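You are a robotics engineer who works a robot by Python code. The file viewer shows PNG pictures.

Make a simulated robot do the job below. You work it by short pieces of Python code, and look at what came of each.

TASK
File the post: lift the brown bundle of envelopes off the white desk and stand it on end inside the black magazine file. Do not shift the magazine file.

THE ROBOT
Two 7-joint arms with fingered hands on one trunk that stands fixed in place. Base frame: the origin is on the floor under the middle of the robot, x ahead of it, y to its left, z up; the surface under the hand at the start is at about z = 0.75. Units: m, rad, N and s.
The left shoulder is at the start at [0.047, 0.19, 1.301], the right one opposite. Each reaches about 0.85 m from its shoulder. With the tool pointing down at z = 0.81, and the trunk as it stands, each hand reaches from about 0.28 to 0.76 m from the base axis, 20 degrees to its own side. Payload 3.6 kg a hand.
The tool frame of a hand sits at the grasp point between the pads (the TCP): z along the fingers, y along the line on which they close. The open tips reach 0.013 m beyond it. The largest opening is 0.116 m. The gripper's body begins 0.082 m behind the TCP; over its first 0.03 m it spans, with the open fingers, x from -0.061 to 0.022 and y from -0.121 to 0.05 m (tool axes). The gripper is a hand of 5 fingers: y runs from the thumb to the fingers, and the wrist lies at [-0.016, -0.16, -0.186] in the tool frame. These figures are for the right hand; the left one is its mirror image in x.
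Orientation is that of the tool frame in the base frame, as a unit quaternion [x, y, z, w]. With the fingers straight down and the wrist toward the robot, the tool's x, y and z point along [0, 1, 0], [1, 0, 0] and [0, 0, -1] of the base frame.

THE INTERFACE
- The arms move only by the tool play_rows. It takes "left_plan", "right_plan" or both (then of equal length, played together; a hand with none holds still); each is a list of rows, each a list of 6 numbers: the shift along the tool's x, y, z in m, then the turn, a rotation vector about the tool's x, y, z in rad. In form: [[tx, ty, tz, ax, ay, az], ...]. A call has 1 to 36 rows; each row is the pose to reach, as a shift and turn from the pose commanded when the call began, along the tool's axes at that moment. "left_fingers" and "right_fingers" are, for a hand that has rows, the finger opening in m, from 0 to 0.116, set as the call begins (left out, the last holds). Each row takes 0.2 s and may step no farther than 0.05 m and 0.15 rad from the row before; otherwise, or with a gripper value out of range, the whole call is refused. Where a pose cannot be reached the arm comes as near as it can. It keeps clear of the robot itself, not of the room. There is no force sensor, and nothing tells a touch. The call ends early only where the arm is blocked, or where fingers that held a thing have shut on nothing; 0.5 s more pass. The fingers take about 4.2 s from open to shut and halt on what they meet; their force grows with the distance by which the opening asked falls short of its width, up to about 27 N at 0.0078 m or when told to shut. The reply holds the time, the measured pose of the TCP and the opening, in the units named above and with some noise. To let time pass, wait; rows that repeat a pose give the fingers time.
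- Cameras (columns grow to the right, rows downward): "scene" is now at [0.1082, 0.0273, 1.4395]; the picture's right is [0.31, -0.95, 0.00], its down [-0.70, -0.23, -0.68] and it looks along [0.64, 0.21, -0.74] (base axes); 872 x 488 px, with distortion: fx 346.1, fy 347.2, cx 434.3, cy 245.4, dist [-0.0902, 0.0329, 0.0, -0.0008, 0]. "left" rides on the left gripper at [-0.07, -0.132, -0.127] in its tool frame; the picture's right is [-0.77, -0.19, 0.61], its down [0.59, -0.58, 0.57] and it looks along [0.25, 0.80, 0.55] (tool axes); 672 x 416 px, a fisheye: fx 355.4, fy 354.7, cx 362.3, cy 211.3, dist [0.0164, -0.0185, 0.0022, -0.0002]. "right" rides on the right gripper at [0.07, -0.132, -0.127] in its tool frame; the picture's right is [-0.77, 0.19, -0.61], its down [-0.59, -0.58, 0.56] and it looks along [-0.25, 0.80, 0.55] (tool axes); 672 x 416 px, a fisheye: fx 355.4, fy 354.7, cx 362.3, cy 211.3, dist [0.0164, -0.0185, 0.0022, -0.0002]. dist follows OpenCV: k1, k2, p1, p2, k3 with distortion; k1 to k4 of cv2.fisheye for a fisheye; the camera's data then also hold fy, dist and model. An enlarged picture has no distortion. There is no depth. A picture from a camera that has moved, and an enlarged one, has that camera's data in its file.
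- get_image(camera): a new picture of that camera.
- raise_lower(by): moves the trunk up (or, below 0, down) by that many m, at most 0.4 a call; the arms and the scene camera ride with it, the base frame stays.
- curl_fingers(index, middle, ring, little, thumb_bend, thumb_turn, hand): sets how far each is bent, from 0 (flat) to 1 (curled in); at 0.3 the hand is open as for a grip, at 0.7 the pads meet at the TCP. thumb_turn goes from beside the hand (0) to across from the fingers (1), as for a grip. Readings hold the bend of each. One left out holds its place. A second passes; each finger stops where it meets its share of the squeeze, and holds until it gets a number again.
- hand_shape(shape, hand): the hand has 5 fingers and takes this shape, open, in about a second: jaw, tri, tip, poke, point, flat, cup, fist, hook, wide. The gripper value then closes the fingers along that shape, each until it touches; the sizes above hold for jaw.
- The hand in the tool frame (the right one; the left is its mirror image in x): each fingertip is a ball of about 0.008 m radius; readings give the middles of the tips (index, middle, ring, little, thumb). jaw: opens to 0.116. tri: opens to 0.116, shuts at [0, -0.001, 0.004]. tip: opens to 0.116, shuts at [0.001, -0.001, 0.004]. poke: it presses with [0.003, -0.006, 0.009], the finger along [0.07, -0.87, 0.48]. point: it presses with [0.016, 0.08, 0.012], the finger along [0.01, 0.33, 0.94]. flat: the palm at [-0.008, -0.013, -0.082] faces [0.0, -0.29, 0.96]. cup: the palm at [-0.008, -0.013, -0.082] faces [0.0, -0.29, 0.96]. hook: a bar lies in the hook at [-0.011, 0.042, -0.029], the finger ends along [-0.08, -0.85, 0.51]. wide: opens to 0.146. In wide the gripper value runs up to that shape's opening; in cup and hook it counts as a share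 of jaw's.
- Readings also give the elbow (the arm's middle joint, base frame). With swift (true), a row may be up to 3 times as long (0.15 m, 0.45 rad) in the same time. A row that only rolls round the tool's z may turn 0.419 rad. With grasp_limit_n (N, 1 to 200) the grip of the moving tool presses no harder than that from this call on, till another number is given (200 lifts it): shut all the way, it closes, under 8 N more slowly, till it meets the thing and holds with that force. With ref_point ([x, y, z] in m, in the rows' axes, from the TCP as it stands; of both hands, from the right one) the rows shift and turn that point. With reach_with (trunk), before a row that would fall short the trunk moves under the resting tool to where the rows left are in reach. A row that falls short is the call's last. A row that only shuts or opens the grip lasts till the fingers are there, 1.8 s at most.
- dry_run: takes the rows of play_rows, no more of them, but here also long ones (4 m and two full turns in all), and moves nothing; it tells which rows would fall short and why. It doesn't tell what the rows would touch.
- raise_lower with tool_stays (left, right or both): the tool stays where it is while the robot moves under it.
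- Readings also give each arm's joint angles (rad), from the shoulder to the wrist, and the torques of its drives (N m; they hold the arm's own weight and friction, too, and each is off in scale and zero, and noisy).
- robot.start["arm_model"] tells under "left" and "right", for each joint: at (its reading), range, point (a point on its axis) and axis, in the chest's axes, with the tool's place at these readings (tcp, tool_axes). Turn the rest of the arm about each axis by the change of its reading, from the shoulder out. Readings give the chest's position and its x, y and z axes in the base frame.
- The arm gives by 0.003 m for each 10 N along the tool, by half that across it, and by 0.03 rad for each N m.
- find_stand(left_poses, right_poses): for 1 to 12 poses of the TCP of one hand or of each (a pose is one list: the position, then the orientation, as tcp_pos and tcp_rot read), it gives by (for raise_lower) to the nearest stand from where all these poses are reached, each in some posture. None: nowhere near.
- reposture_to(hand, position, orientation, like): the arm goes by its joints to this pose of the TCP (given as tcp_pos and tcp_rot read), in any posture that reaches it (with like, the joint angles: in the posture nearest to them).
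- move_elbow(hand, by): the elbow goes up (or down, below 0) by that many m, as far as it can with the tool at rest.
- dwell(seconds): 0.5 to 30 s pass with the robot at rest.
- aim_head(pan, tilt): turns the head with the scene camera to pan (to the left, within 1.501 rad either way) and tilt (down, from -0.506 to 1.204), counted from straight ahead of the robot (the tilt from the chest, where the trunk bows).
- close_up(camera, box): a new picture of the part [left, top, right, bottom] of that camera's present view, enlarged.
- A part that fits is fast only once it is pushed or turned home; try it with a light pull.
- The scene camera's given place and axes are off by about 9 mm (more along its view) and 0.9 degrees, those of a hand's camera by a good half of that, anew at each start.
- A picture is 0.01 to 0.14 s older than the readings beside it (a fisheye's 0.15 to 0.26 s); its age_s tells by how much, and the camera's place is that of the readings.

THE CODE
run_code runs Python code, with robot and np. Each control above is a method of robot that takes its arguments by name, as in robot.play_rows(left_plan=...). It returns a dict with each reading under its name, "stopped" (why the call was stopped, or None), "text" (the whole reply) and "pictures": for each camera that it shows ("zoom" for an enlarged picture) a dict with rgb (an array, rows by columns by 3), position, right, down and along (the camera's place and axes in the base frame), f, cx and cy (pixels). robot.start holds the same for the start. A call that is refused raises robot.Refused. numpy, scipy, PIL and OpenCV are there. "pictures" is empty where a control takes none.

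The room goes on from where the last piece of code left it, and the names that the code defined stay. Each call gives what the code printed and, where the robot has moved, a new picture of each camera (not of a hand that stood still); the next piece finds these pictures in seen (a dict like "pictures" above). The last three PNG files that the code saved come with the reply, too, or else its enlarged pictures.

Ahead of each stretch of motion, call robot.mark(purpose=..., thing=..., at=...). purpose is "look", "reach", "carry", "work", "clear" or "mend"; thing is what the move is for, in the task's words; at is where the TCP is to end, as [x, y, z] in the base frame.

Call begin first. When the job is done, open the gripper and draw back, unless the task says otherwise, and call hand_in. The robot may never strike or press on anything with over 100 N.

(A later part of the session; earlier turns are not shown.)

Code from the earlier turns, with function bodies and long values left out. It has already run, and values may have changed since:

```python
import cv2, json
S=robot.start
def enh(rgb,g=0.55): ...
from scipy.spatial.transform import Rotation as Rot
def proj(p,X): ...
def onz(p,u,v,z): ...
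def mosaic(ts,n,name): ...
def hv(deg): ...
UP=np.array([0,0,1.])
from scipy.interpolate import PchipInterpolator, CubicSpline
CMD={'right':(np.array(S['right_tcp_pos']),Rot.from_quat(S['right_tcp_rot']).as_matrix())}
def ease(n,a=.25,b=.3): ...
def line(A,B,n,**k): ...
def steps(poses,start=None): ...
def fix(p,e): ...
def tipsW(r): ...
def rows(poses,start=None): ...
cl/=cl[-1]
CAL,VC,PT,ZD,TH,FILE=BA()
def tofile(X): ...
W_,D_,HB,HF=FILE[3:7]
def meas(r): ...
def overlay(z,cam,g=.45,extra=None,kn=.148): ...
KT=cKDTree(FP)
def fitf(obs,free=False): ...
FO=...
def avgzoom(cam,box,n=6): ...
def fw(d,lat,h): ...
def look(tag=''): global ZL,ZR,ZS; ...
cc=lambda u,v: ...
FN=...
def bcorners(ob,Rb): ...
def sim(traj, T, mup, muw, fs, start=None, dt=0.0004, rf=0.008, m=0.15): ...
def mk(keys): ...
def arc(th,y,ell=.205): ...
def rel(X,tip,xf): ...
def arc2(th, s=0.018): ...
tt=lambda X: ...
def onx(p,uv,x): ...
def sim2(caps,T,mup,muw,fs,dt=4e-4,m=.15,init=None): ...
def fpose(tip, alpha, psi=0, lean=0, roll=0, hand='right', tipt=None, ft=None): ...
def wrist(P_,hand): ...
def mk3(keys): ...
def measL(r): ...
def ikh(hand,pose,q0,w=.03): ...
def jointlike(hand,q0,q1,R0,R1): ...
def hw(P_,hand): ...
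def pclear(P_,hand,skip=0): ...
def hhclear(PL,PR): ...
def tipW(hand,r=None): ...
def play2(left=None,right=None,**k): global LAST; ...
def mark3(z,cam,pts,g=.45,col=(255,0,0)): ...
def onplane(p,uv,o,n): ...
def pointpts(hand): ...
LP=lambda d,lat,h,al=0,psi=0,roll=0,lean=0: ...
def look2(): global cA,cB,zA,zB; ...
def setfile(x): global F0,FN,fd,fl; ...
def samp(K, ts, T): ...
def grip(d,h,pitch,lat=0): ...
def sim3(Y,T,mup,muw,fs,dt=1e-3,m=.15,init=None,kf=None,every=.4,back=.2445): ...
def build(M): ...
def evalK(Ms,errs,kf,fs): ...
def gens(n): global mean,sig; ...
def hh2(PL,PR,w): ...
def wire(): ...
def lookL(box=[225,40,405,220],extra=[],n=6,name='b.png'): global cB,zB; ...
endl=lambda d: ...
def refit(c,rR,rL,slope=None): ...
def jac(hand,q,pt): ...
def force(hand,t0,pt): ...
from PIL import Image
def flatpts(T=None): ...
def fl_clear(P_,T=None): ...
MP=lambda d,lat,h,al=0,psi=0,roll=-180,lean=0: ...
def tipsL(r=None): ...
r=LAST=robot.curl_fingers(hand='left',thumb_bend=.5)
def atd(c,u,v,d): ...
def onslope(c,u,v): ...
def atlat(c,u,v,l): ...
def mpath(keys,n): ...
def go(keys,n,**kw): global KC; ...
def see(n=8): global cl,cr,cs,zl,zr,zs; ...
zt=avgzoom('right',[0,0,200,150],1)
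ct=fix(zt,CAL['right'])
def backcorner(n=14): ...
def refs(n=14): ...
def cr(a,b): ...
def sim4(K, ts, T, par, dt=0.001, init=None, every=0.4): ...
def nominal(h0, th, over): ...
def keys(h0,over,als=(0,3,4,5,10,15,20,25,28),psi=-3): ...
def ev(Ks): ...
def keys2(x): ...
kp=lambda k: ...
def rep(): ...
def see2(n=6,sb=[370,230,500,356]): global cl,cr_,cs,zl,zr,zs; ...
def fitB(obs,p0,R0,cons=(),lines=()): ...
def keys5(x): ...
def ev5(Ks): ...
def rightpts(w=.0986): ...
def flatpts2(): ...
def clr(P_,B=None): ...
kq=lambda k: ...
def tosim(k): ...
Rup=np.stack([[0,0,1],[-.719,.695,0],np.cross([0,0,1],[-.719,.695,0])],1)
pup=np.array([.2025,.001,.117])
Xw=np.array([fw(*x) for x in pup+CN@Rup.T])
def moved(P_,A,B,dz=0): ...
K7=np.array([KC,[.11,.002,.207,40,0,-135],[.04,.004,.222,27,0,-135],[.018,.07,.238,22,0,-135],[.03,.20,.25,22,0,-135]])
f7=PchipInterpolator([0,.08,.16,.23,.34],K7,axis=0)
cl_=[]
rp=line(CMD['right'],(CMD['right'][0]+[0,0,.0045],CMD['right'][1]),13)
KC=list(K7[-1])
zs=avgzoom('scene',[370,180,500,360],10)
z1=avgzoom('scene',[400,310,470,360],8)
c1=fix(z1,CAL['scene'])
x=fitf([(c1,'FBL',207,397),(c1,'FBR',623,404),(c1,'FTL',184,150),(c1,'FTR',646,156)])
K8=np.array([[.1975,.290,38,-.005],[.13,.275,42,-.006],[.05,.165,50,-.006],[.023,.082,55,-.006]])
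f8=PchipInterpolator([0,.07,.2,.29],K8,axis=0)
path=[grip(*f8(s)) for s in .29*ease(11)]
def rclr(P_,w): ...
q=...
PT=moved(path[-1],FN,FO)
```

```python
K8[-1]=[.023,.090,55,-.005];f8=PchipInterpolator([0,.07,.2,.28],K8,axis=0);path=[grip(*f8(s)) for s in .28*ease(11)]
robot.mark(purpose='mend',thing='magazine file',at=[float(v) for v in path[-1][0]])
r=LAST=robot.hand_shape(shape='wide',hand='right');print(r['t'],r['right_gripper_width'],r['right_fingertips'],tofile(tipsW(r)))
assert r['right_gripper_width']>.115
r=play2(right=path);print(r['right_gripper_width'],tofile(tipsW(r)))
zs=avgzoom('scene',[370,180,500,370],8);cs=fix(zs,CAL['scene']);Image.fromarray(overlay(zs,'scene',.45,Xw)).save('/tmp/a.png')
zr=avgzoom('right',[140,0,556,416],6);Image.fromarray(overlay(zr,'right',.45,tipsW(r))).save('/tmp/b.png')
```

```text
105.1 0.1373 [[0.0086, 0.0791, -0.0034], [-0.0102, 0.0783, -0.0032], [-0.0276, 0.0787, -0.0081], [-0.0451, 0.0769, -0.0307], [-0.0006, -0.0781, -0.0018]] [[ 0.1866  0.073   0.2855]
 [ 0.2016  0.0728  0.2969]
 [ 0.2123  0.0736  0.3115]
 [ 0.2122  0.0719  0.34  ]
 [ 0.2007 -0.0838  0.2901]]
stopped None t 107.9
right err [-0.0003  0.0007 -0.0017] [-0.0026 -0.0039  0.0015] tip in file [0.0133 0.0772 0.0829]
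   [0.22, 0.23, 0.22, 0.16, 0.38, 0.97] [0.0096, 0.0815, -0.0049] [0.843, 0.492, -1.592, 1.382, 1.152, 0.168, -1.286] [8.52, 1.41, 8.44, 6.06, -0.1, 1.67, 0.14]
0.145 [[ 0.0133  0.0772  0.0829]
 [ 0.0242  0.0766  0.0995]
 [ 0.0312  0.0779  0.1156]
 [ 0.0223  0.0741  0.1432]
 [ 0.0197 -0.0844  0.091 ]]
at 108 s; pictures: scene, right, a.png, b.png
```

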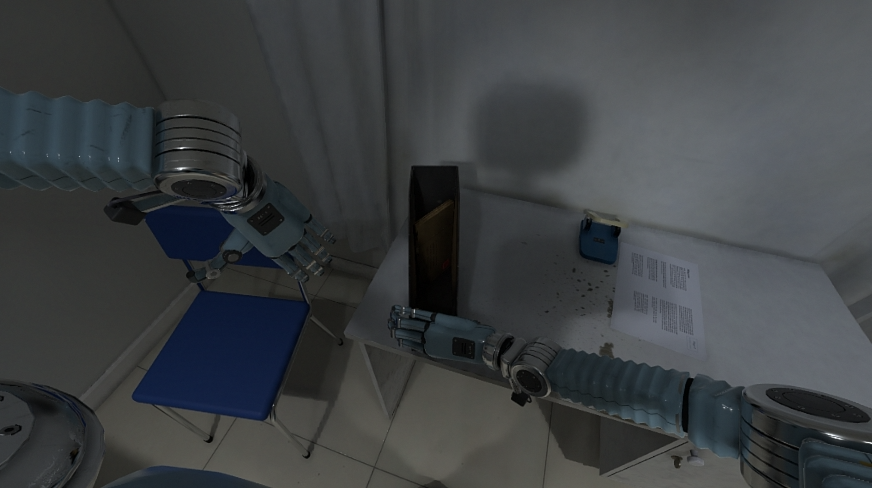

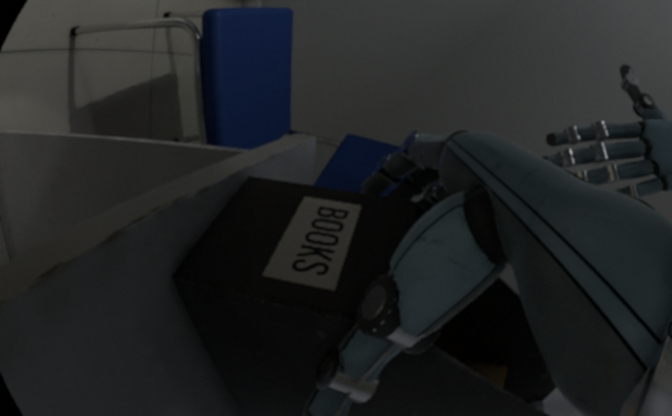

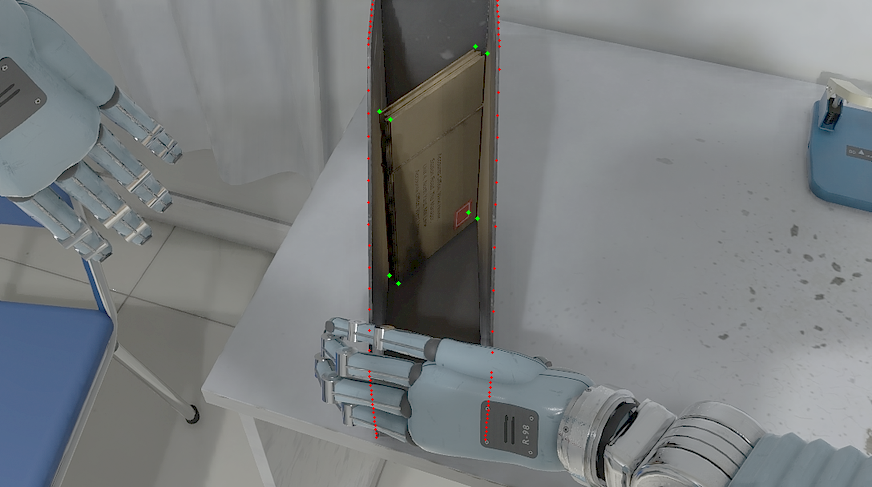

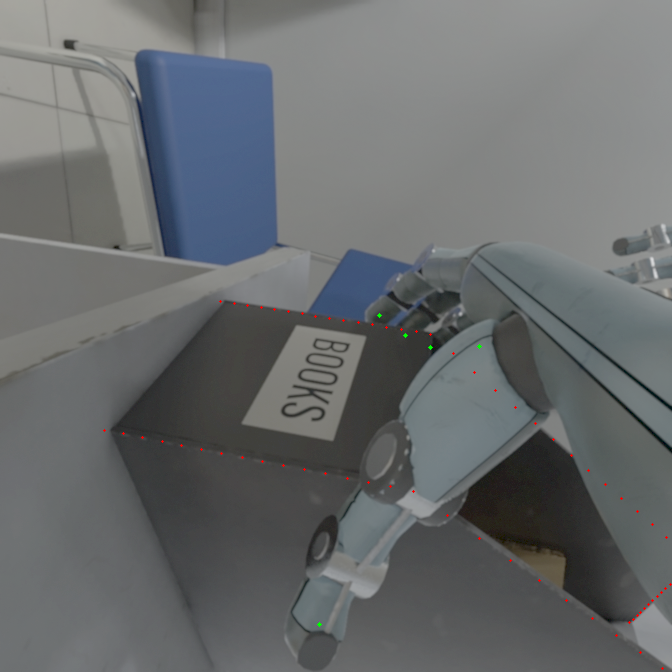

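```python
r=play2(right=[CMD['right']],right_fingers=.075,grasp_limit_n=15);print(r['right_gripper_width'],tofile(tipsW(r)))
if r['right_gripper_width']>.104: r=play2(right=[CMD['right']]*2);print(r['right_gripper_width'],tofile(tipsW(r)))
def seefile():
    global zt,ct,zr,cr_,zl,cl
    zt=avgzoom('scene',[385,130,480,200],8);ct=fix(zt,CAL['scene']);Image.fromarray(overlay(zt,'scene',.5)).save('/tmp/a.png')
    zr=avgzoom('right',[140,130,400,390],6);cr_=fix(zr,CAL['right']);Image.fromarray(overlay(zr,'right',.45,tipsW(LAST))).save('/tmp/b.png')
seefile()
```

```text
stopped None t 109.4
right err [ 0.0011 -0.002  -0.0025] [-0.0105 -0.0051 -0.0004] tip in file [0.0224 0.0518 0.0771]
   [0.34, 0.34, 0.36, 0.33, 0.37, 0.98] [0.0086, 0.0591, 0.0047] [0.838, 0.492, -1.58, 1.386, 1.154, 0.152, -1.299] [8.5, 1.32, 7.31, 6.11, -0.03, 1.66, 0.38]
0.1007 [[ 0.0224  0.0518  0.0771]
 [ 0.0335  0.0526  0.0913]
 [ 0.0383  0.0507  0.1106]
 [ 0.0333  0.0572  0.1335]
 [ 0.0275 -0.064   0.0853]]
at 109 s; pictures: scene, right, a.png, b.png
```

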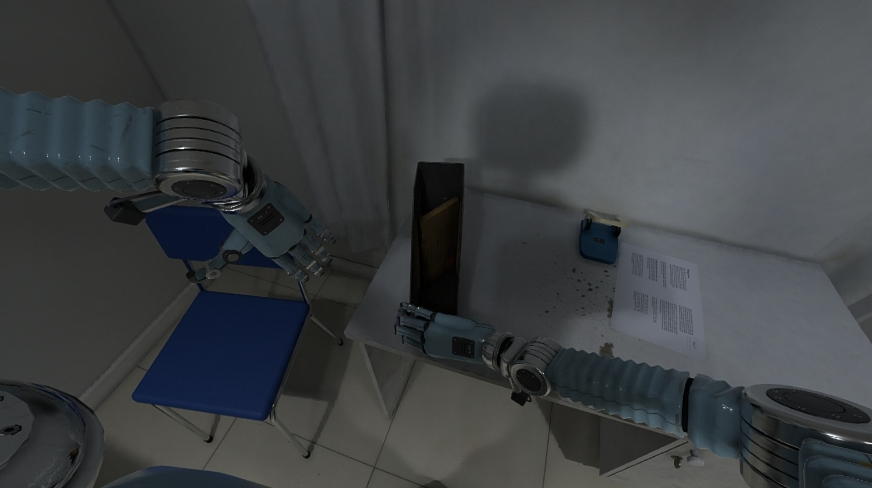

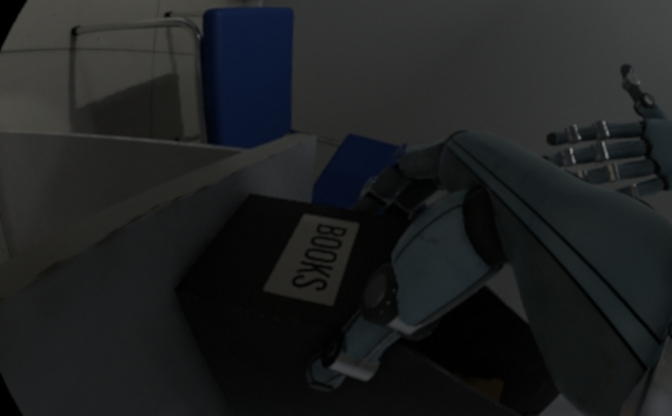

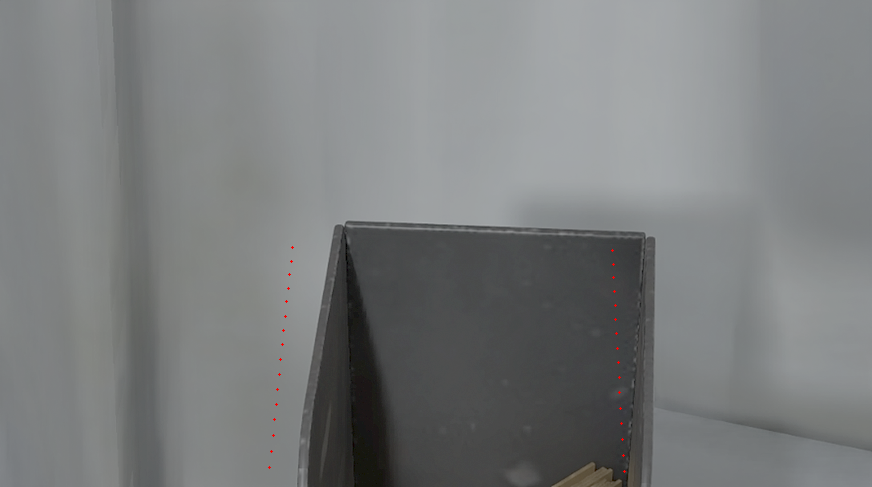

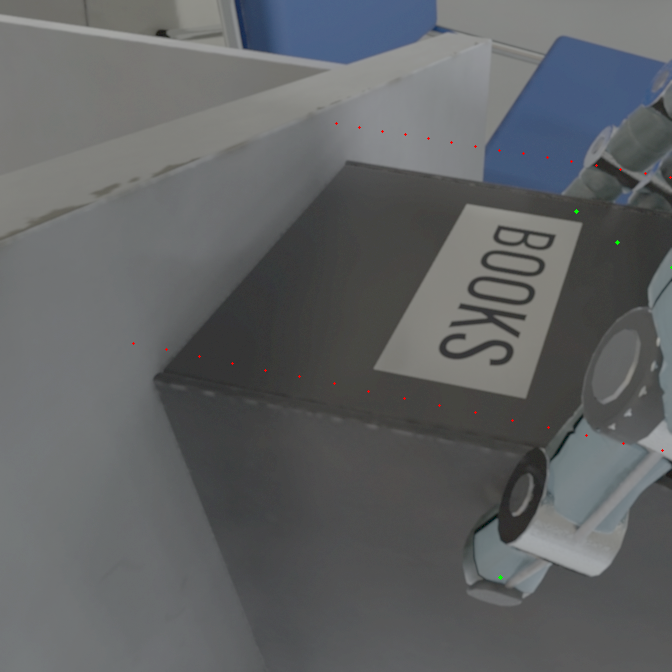

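```python
obs=[(ct,'BTL',336,225),(ct,'BTR',655,237),(cr_,'FBL',347,162),(cr_,'FBR',155,379)]
xg=fitf(obs);fitf(obs,True)
p0=S['pictures']['scene'];c0=fix(p0,CAL['scene'])
def filepts(F):
    o=np.array([F[0],F[1],ZD]);d_,l_=hv(F[2]),hv(F[2]+90);return np.array([o+d_*d+l_*s*W_/2+UP*h for s in(1,-1) for d,h in[(0,0),(0,HF),(.148,HB),(D_,HB),(D_,0)]])
def crop(p,c,F,box=(370,120,480,320),k=5):
    im=cv2.resize(enh(p['rgb'][box[1]:box[3],box[0]:box[2]],.5),None,fx=k,fy=k,interpolation=cv2.INTER_CUBIC)
    for u,v in proj(c,filepts(F)): cv2.circle(im,(int(round((u-box[0]+.5)*k-.5)),int(round((v-box[1]+.5)*k-.5))),2,(255,0,0),-1)
    return im
pn=robot.get_image(camera='scene')['pictures']['scene'];mosaic([crop(p0,c0,FO),crop(pn,fix(pn,CAL['scene']),xg)],2,'/tmp/m2.png');print(p0['position'],pn['position'],p0['along'],pn['along'])
```

```text
file [ 0.4401  0.1333 14.2632] res [1.6 1.5 1.3 2.2]
file [ 0.4386  0.1303 14.4691  0.0029  2.6261 -0.3601] res [1.5 1.7 0.6 1. ]
[0.1082 0.0273 1.4395] [0.105  0.0274 1.46  ] [ 0.6422  0.2088 -0.7375] [ 0.6423  0.2087 -0.7374]
at 109 s; pictures: m2.png
```

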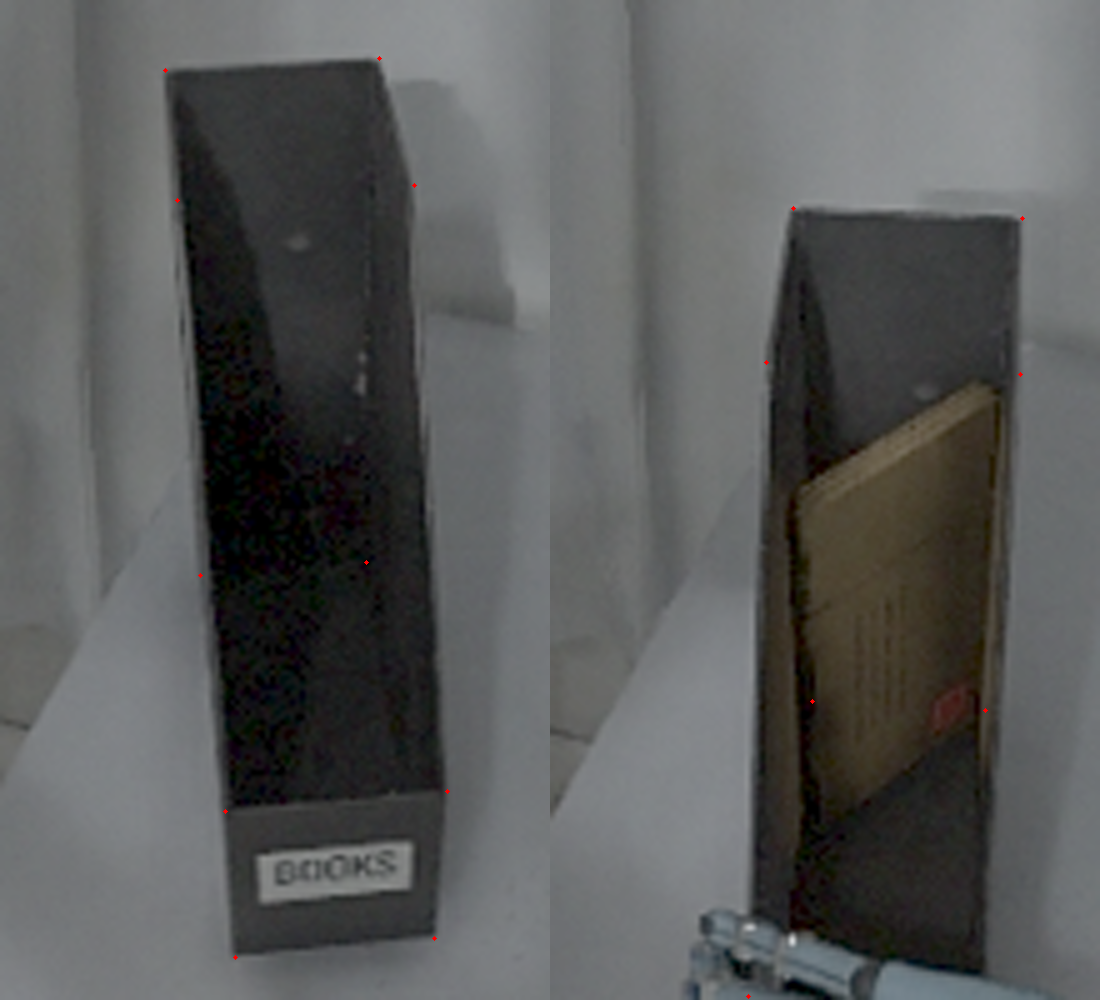

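```python
PT=moved(CMD['right'],xg-[.001,.0005,0],FO,.001);path=line(CMD['right'],PT,12)
robot.mark(purpose='mend',thing='magazine file',at=[float(v) for v in PT[0]])
r=play2(right=path);print(r['right_gripper_width'],r['chest position'])
setfile(FO)
def seefile():
    global zt,ct,zr,cr_,zl,cl
    zt=avgzoom('scene',[385,120,470,180],8);ct=fix(zt,CAL['scene']);Image.fromarray(overlay(zt,'scene',.5)).save('/tmp/a.png')
    zr=avgzoom('right',[140,130,400,390],6);cr_=fix(zr,CAL['right']);Image.fromarray(overlay(zr,'right',.45,tipsW(LAST))).save('/tmp/b.png')
    pn=robot.get_image(camera='scene')['pictures']['scene'];mosaic([crop(p0,c0,FO),crop(pn,fix(pn,CAL['scene']),FO)],2,'/tmp/m3.png')
seefile()
```

```text
stopped None t 112.3
right err [ 0.0011  0.0005 -0.0023] [-0.0043  0.0003 -0.0027] tip in file [0.1014 0.0435 0.078 ]
   [0.36, 0.36, 0.36, 0.34, 0.36, 0.99] [0.0095, 0.0552, 0.0047] [1.173, 0.152, -2.164, 0.661, 0.86, 0.728, -0.396] [12.01, 3.69, 6.35, -2.57, 0.37, 1.47, 0.12]
0.0981 [0.0091, 0.0004, 1.314]
at 112 s; pictures: scene, right, a.png, b.png, m3.png
```

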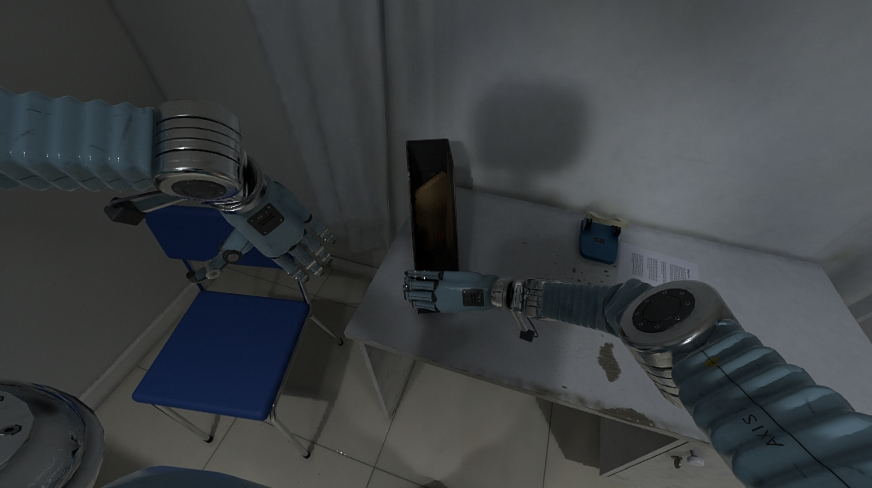

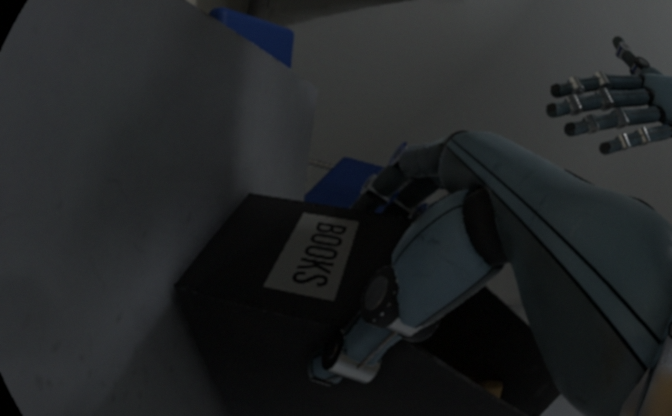

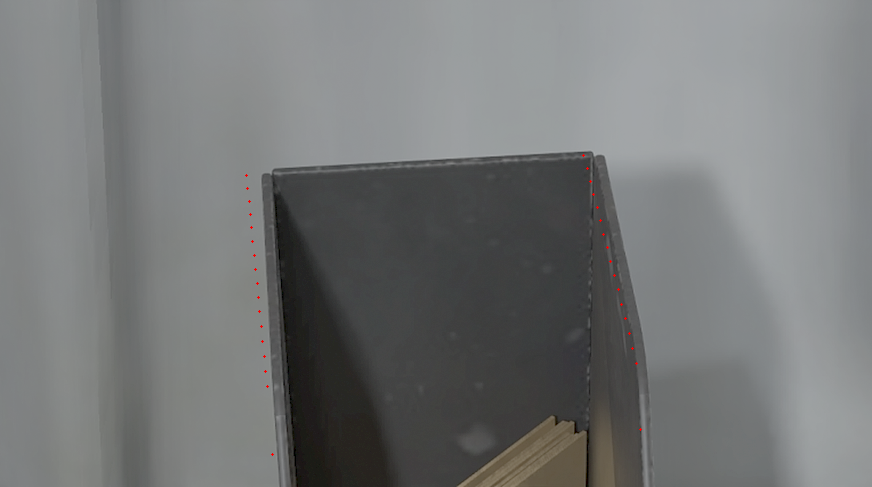

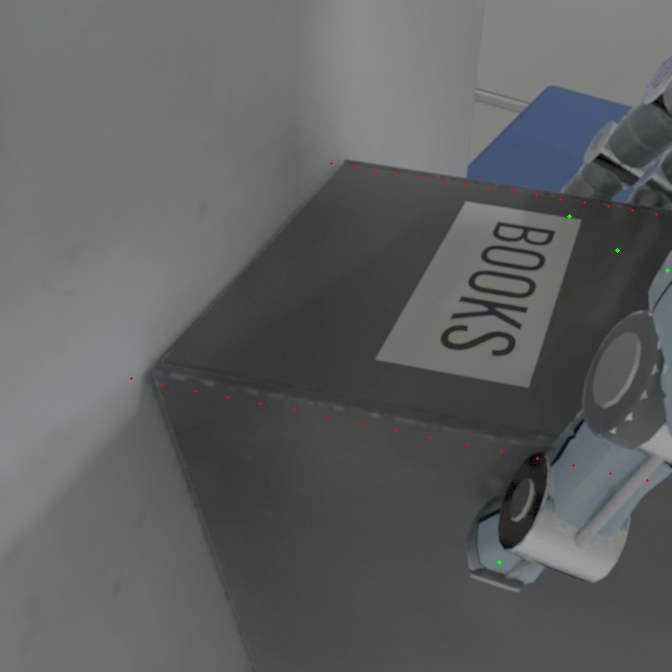

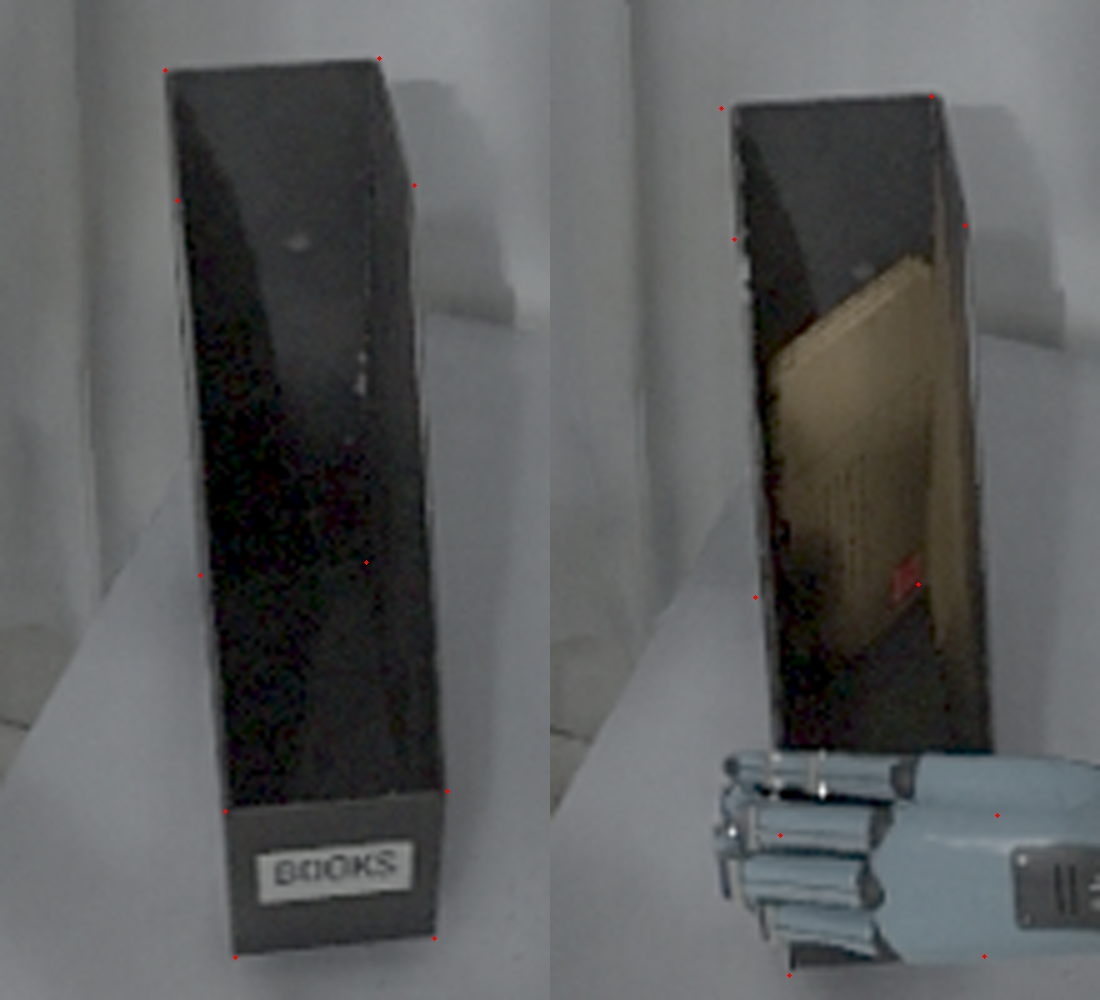

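```python
z1=avgzoom('scene',[405,295,470,325],8);c1=fix(z1,CAL['scene']);Image.fromarray(overlay(z1,'scene',.5)).save('/tmp/a.png')
pl=robot.get_image(camera='left')['pictures']['left'];print(proj(fix(pl,CAL['left']),filepts(FO)).round())
zl=avgzoom('left',[120,60,320,260],8);cl=fix(zl,CAL['left']);Image.fromarray(overlay(zl,'left',.45)).save('/tmp/c.png')
obs=[(ct,'BTL',263,174),(ct,'BTR',603,155),(cr_,'FBL',344,160),(cr_,'FBR',151,370)];fitf(obs);fitf(obs,True)
```

```text
[[256. 118.]
 [221. 146.]
 [181. 333.]
 [211. 377.]
 [283. 240.]
 [209. 121.]
 [170. 149.]
 [129. 318.]
 [161. 362.]
 [242. 237.]]
file [ 0.5247  0.1562 22.3008] res [1.6 0.7 2.1 2.4]
file [ 0.5212  0.1465 21.9928  0.0073  2.8284 -1.5277] res [0.9 1.  0.2 0.4]
at 112 s; pictures: a.png, c.png
```

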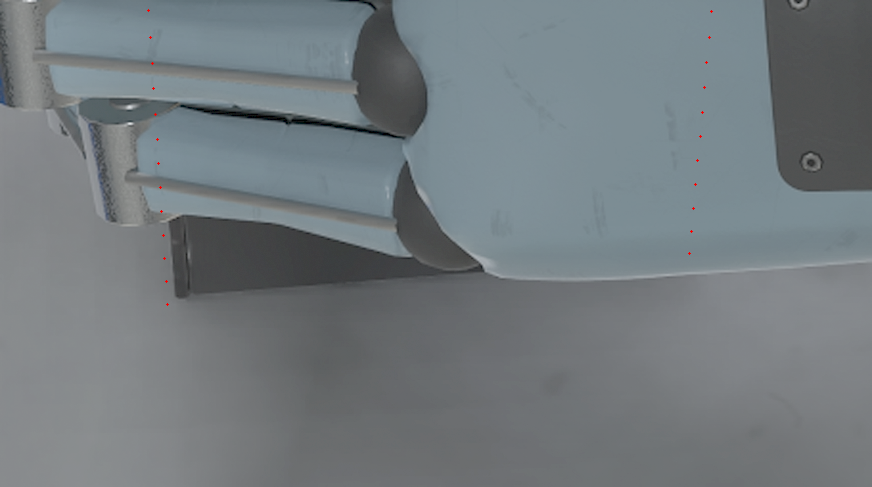

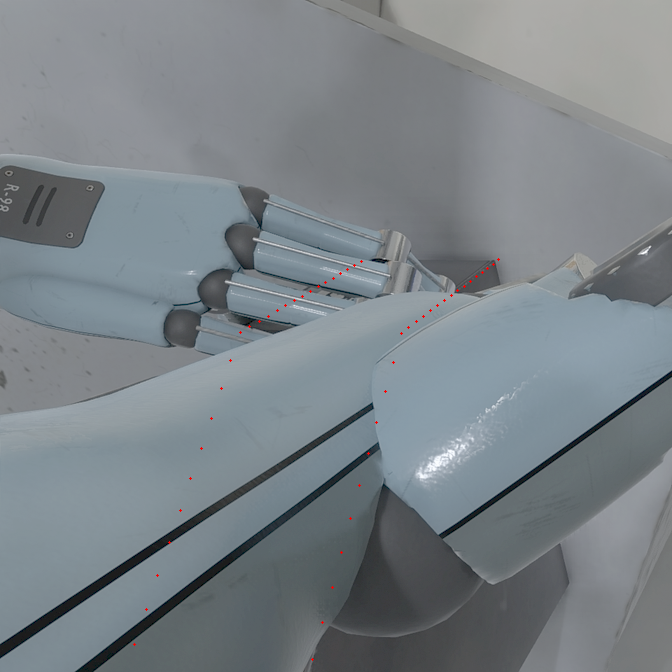

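```python
xn=fitf([(ct,'BTL',263,174),(ct,'BTR',603,155),(c1,'FBL',176,297),(cl,'FBL',495,260)])
PT=moved(CMD['right'],xn,FO+[0,0,.2],-.0012)
robot.mark(purpose='mend',thing='magazine file',at=[float(v) for v in PT[0]])
r=play2(right=line(CMD['right'],PT,3))
robot.mark(purpose='clear',thing='magazine file',at=[float(v) for v in PT[0]])
r=play2(right=[CMD['right']],right_fingers=.146);print(r['right_gripper_width'],tofile(tipsW(r)))
seefile();z1=avgzoom('scene',[405,295,470,325],8);c1=fix(z1,CAL['scene']);Image.fromarray(overlay(z1,'scene',.5)).save('/tmp/d.png');Image.fromarray(overlay(zt,'scene',.5)).save('/tmp/a.png')
```

```text
file [ 0.5261  0.1495 23.7662] res [0.5 0.4 0.6 0.4]
stopped None t 113.4
right err [ 0.0007 -0.0002 -0.0004] [ 0.0002 -0.0005 -0.0005] tip in file [0.0075 0.0523 0.0789]
   [0.36, 0.37, 0.37, 0.34, 0.0, 0.99] [0.0095, 0.0552, 0.0047] [1.164, 0.134, -2.178, 0.616, 0.845, 0.761, -0.372] [11.81, 3.44, 5.39, -3.09, 0.3, 1.17, 0.21]
stopped None t 114.9
right err [ 0.0009 -0.0005 -0.0004] [-0.0031  0.0051 -0.0011] tip in file [-0.0017  0.0765  0.0846]
   [0.22, 0.23, 0.22, 0.18, 0.38, 0.97] [0.0092, 0.0804, -0.0048] [1.168, 0.134, -2.182, 0.62, 0.845, 0.756, -0.367] [11.35, 3.34, 5.89, -3.01, 0.35, 1.37, 0.17]
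0.1459 [[-0.0017  0.0765  0.0846]
 [ 0.0098  0.0776  0.1009]
 [ 0.016   0.0777  0.1178]
 [ 0.0086  0.0724  0.1426]
 [ 0.0153 -0.0839  0.0924]]
at 115 s; pictures: scene, right, m3.png, d.png, a.png
```

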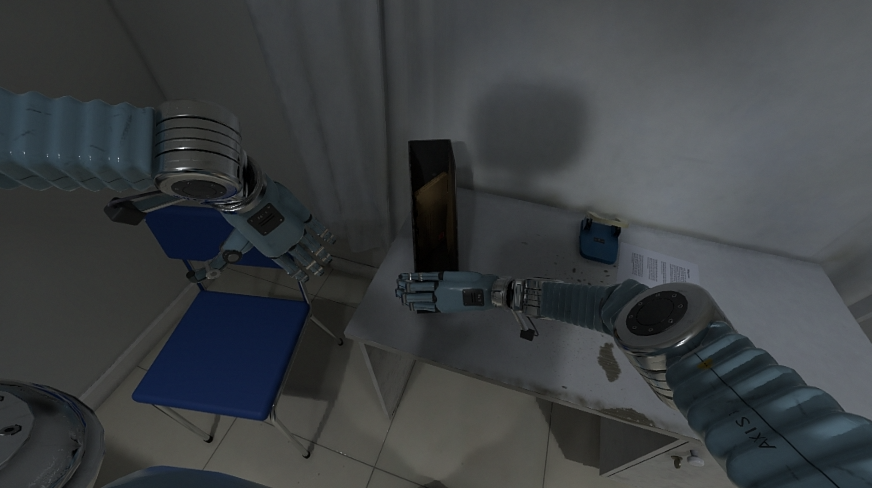

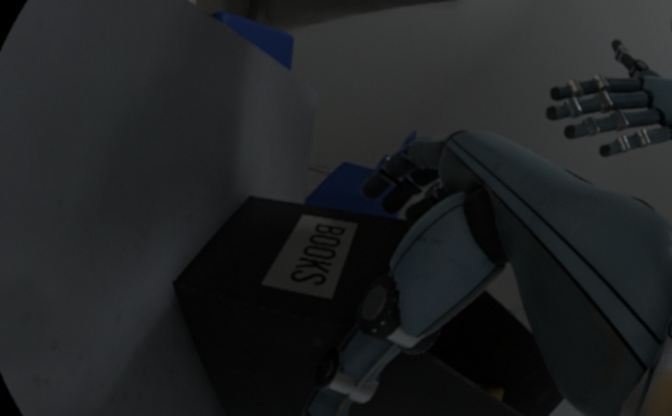

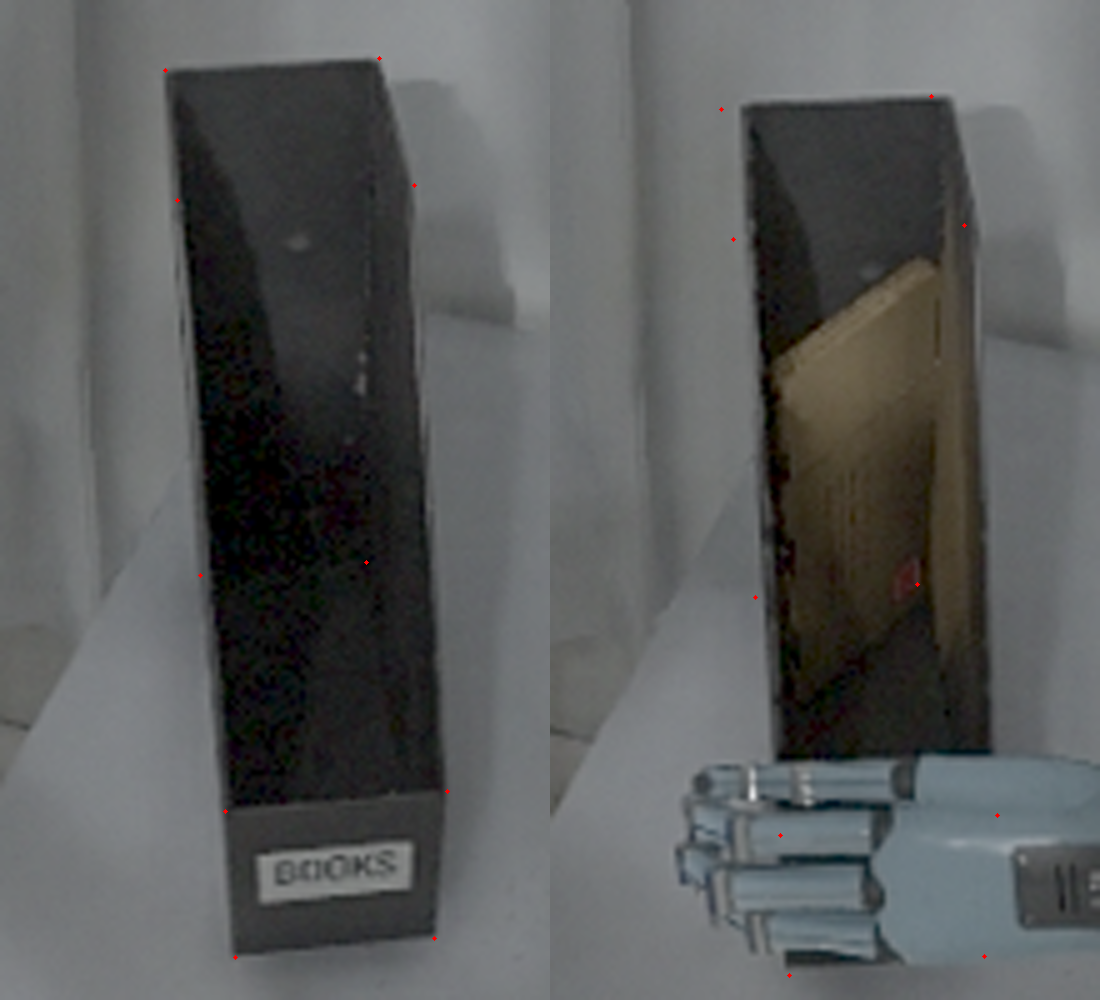

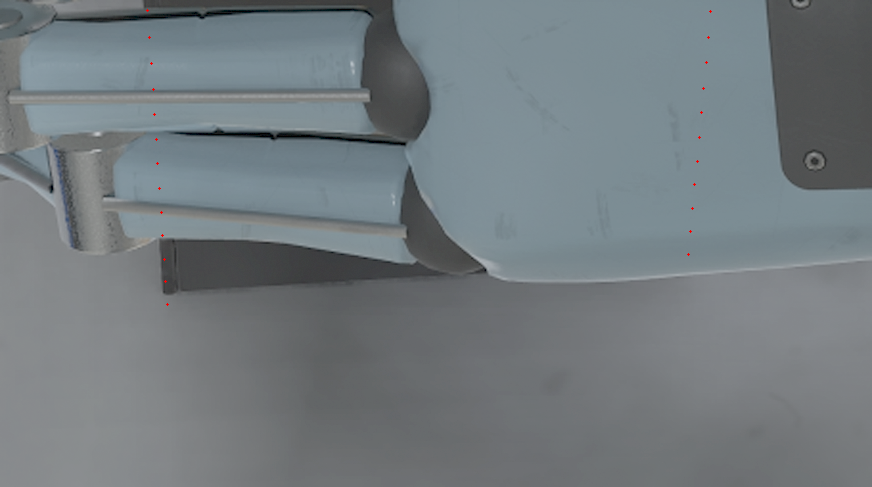

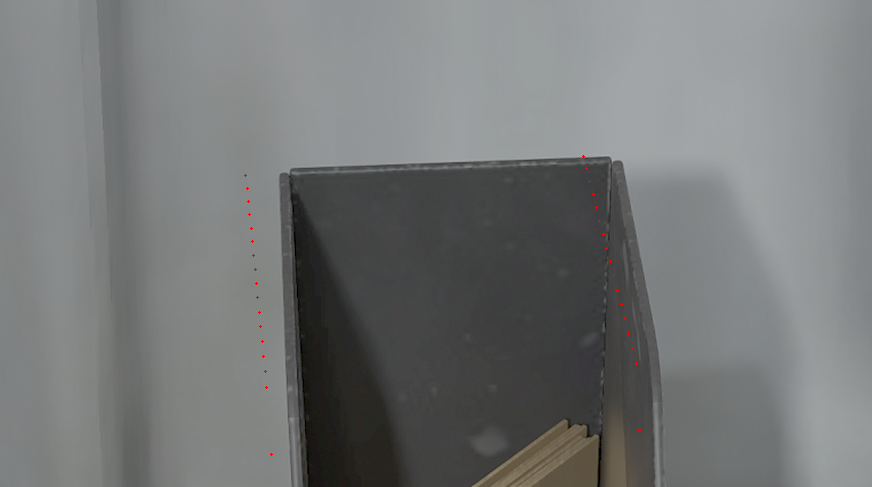

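```python
A=CMD['right'];a=tofile(A[0])[0];Kp=np.array([a,a+[-.055,-.002,.03],a+[-.10,-.04,.08],a+[-.125,-.11,.12]]);fp=PchipInterpolator([0,.063,.14,.225],Kp,axis=0)
path=[(fw(*fp(.225*s)),Rot.from_euler('z',-12*s**2,degrees=True).as_matrix()@A[1]) for s in ease(8)]
print(steps(path),[rclr(p,.14) for p in path])
robot.mark(purpose='clear',thing='magazine file',at=[float(v) for v in path[-1][0]])
r=play2(right=path)
zt=avgzoom('scene',[385,120,470,180],8);ct=fix(zt,CAL['scene']);z1=avgzoom('scene',[405,275,470,325],8);c1=fix(z1,CAL['scene'])
zs=avgzoom('scene',[370,130,500,325],10);cs=fix(zs,CAL['scene'])
mosaic([overlay(zt,'scene',.5),overlay(z1,'scene',.5)],1,'/tmp/f1.png');Image.fromarray(enh(zs['rgb'],.45)).save('/tmp/f2.png')
pn=robot.get_image(camera='scene')['pictures']['scene'];mosaic([enh(p0['rgb'],.6),enh(pn['rgb'],.6)],1,'/tmp/f3.png')
```

```text
(np.float64(0.03730112290179205), 0.0485845445505948) [(0.021, 12, 'desk', 0.076, 'lh', 0.135), (0.0284, 12, 'desk', 0.091, 'lh', 0.127), (0.0483, 12, 'desk', 0.111, 'lh', 0.123), (0.0715, 12, 'desk', 0.135, 'lh', 0.132), (0.0953, 12, 'desk', 0.156, 'lh', 0.151), (0.1129, 0, 'desk', 0.174, 'lh', 0.172), (0.1224, 0, 'desk', 0.186, 'lh', 0.194), (0.1239, 0, 'desk', 0.191, 'lh', 0.203)]
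stopped None t 117.0
right err [-0.0002  0.0001  0.0012] [ 0.0002 -0.0026  0.002 ] tip in file [-0.1108 -0.0311  0.2061]
   [0.22, 0.23, 0.22, 0.18, 0.38, 0.97] [0.0092, 0.0804, -0.0048] [1.04, 1.0, -1.651, 1.827, 0.969, 0.187, -0.934] [9.45, 7.69, 9.1, 3.47, -0.21, 1.94, 0.21]
at 117 s; pictures: scene, right, f1.png, f2.png, f3.png
```

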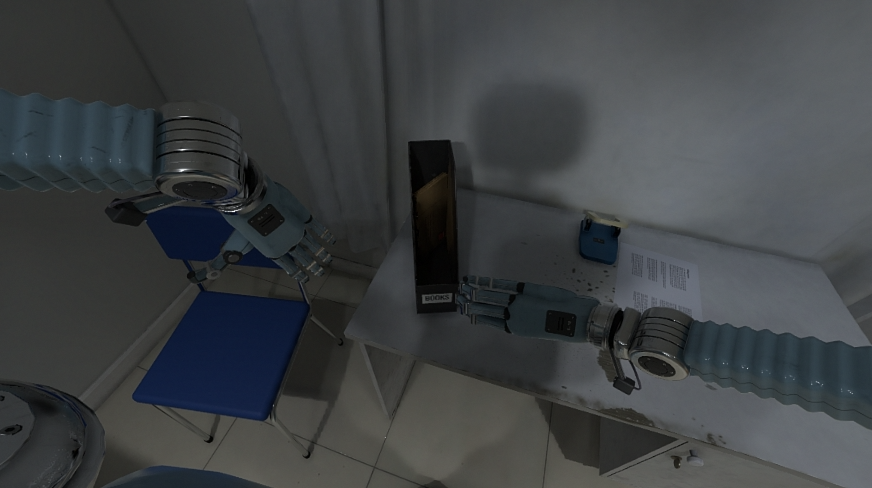

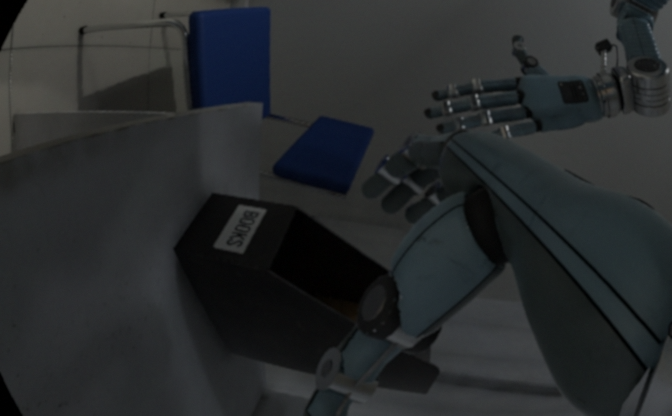

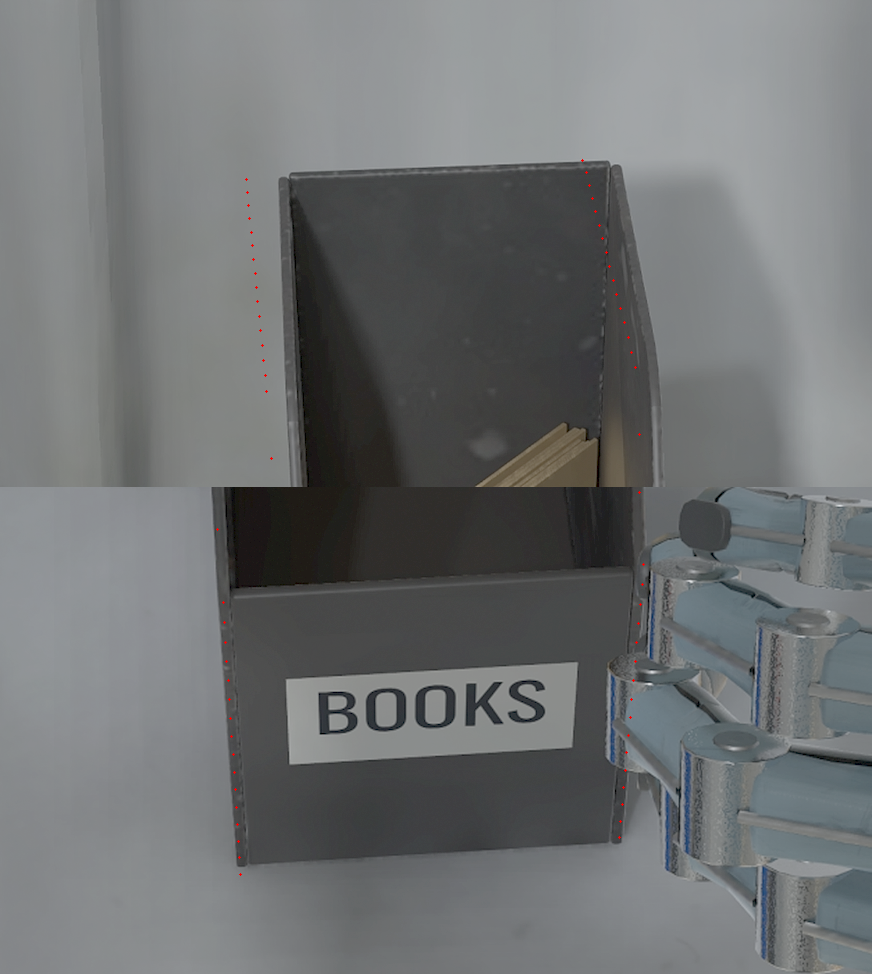

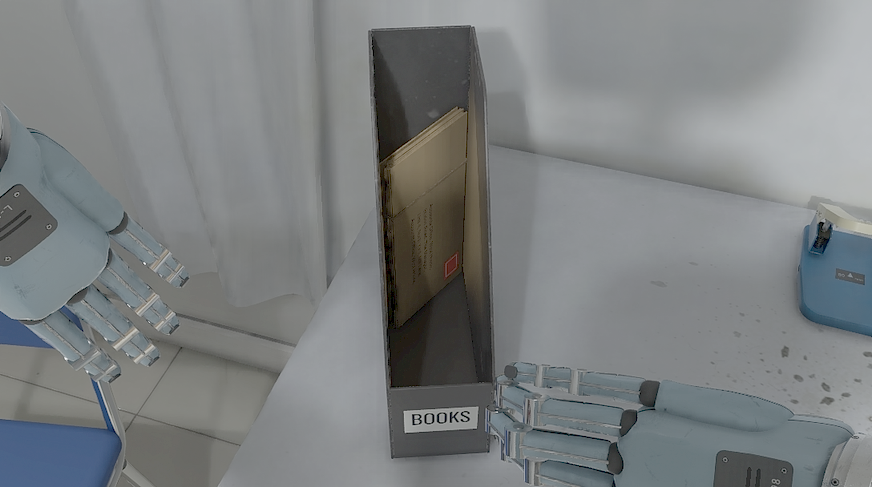

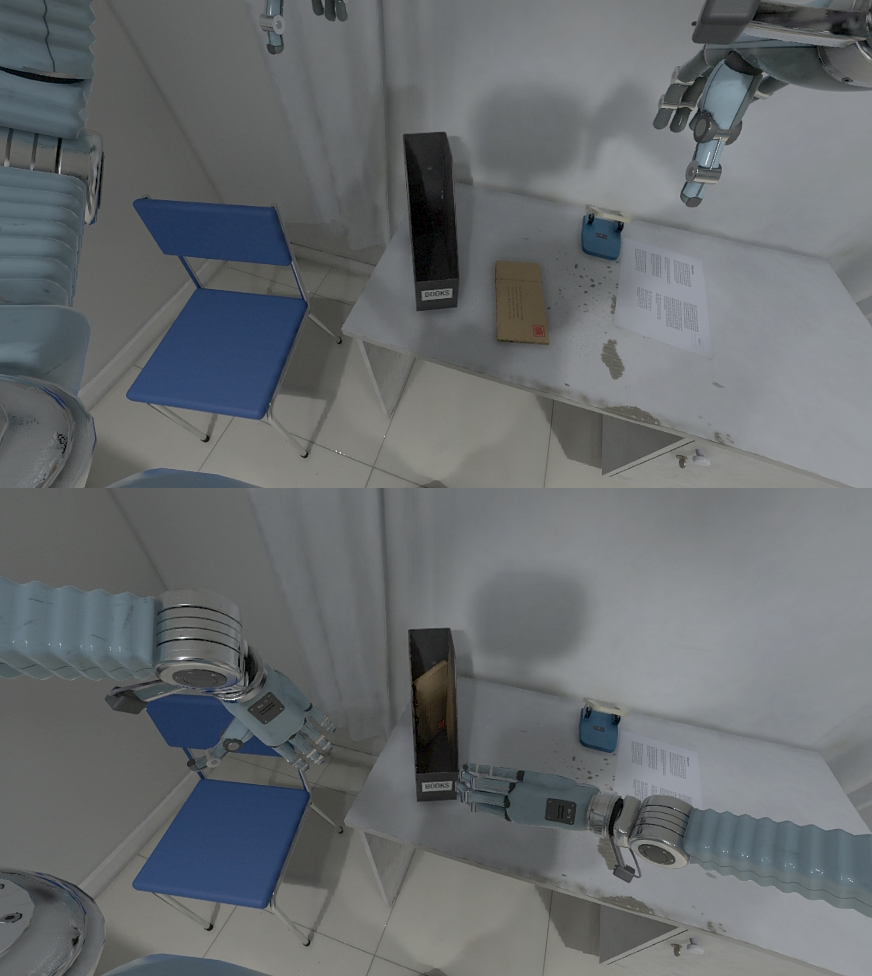

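```python
xe=fitf([(ct,'BTL',280,178),(ct,'BTR',620,165),(c1,'FBL',237,379),(c1,'FBR',622,355)])
cen=lambda F:np.array([F[0],F[1],0])+hv(F[2])*D_/2
print('centre off mm',np.linalg.norm(cen(xe)-cen(FO))*1000,'yaw',xe[2]-FO[2],'max corner mm',np.linalg.norm(filepts(xe)-filepts(FO),axis=1).max()*1000)
setfile(xe);fitB([(cs,4,457,107),(cs,5,467,111),(cs,7,392,169),(cs,3,398,328),(cs,1,463,271)],pup,Rup,[(3,2,.005),(1,1,-.043),(5,1,-.043)])
cn=fix(pn,CAL['scene'])
for nm,a,b,z_ in[('punch',(617,260),(614,264),ZD),('paper',(702,259),(698,265),ZD),('chair foot',(205,441),(209,441),0)]: print(nm,onz(c0,*a,z_)-onz(cn,*b,z_))
print(LAST['left_gripper_width'],LAST['left_shape'],LAST['left_bend'],LAST['right_gripper_width'])
OFF=np.zeros(6);print(clr(measL(LAST)),rclr(meas(LAST),.146))
```

```text
file [ 0.5251  0.1512 22.1956] res [1.  0.9 0.8 0.9]
centre off mm 4.904236456305711 yaw -2.293058739345735 max corner mm 10.083707319551083
res [1.9 1.3 1.5 2.  1.2] [-0.3 -0.2 -0.2]
[[ 0.248 -0.034  0.005]
 [ 0.239 -0.043  0.005]
 [ 0.165  0.044  0.005]
 [ 0.156  0.034  0.005]
 [ 0.247 -0.034  0.227]
 [ 0.238 -0.043  0.227]
 [ 0.164  0.044  0.227]
 [ 0.155  0.034  0.227]] theta 89.72706362804011 tilt from vertical 0.2729693865854988
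punch [-0.0014  0.0002  0.    ]
paper [0.0064 0.0003 0.    ]
chair foot [-0.0023  0.001   0.    ]
0.1542 fingers [0.0, 0.0, 0.0, 0.0, 0.5, 0.0] 0.1459
['file', 0.1848, 40, 'rh', 0.2161, [60, 43]] (0.1231, 0, 'desk', 0.192, 'lh', 0.2)
at 117 s; pictures: none, as the robot has not moved
```

Request:
hand_in()

```text
Handed in.
```

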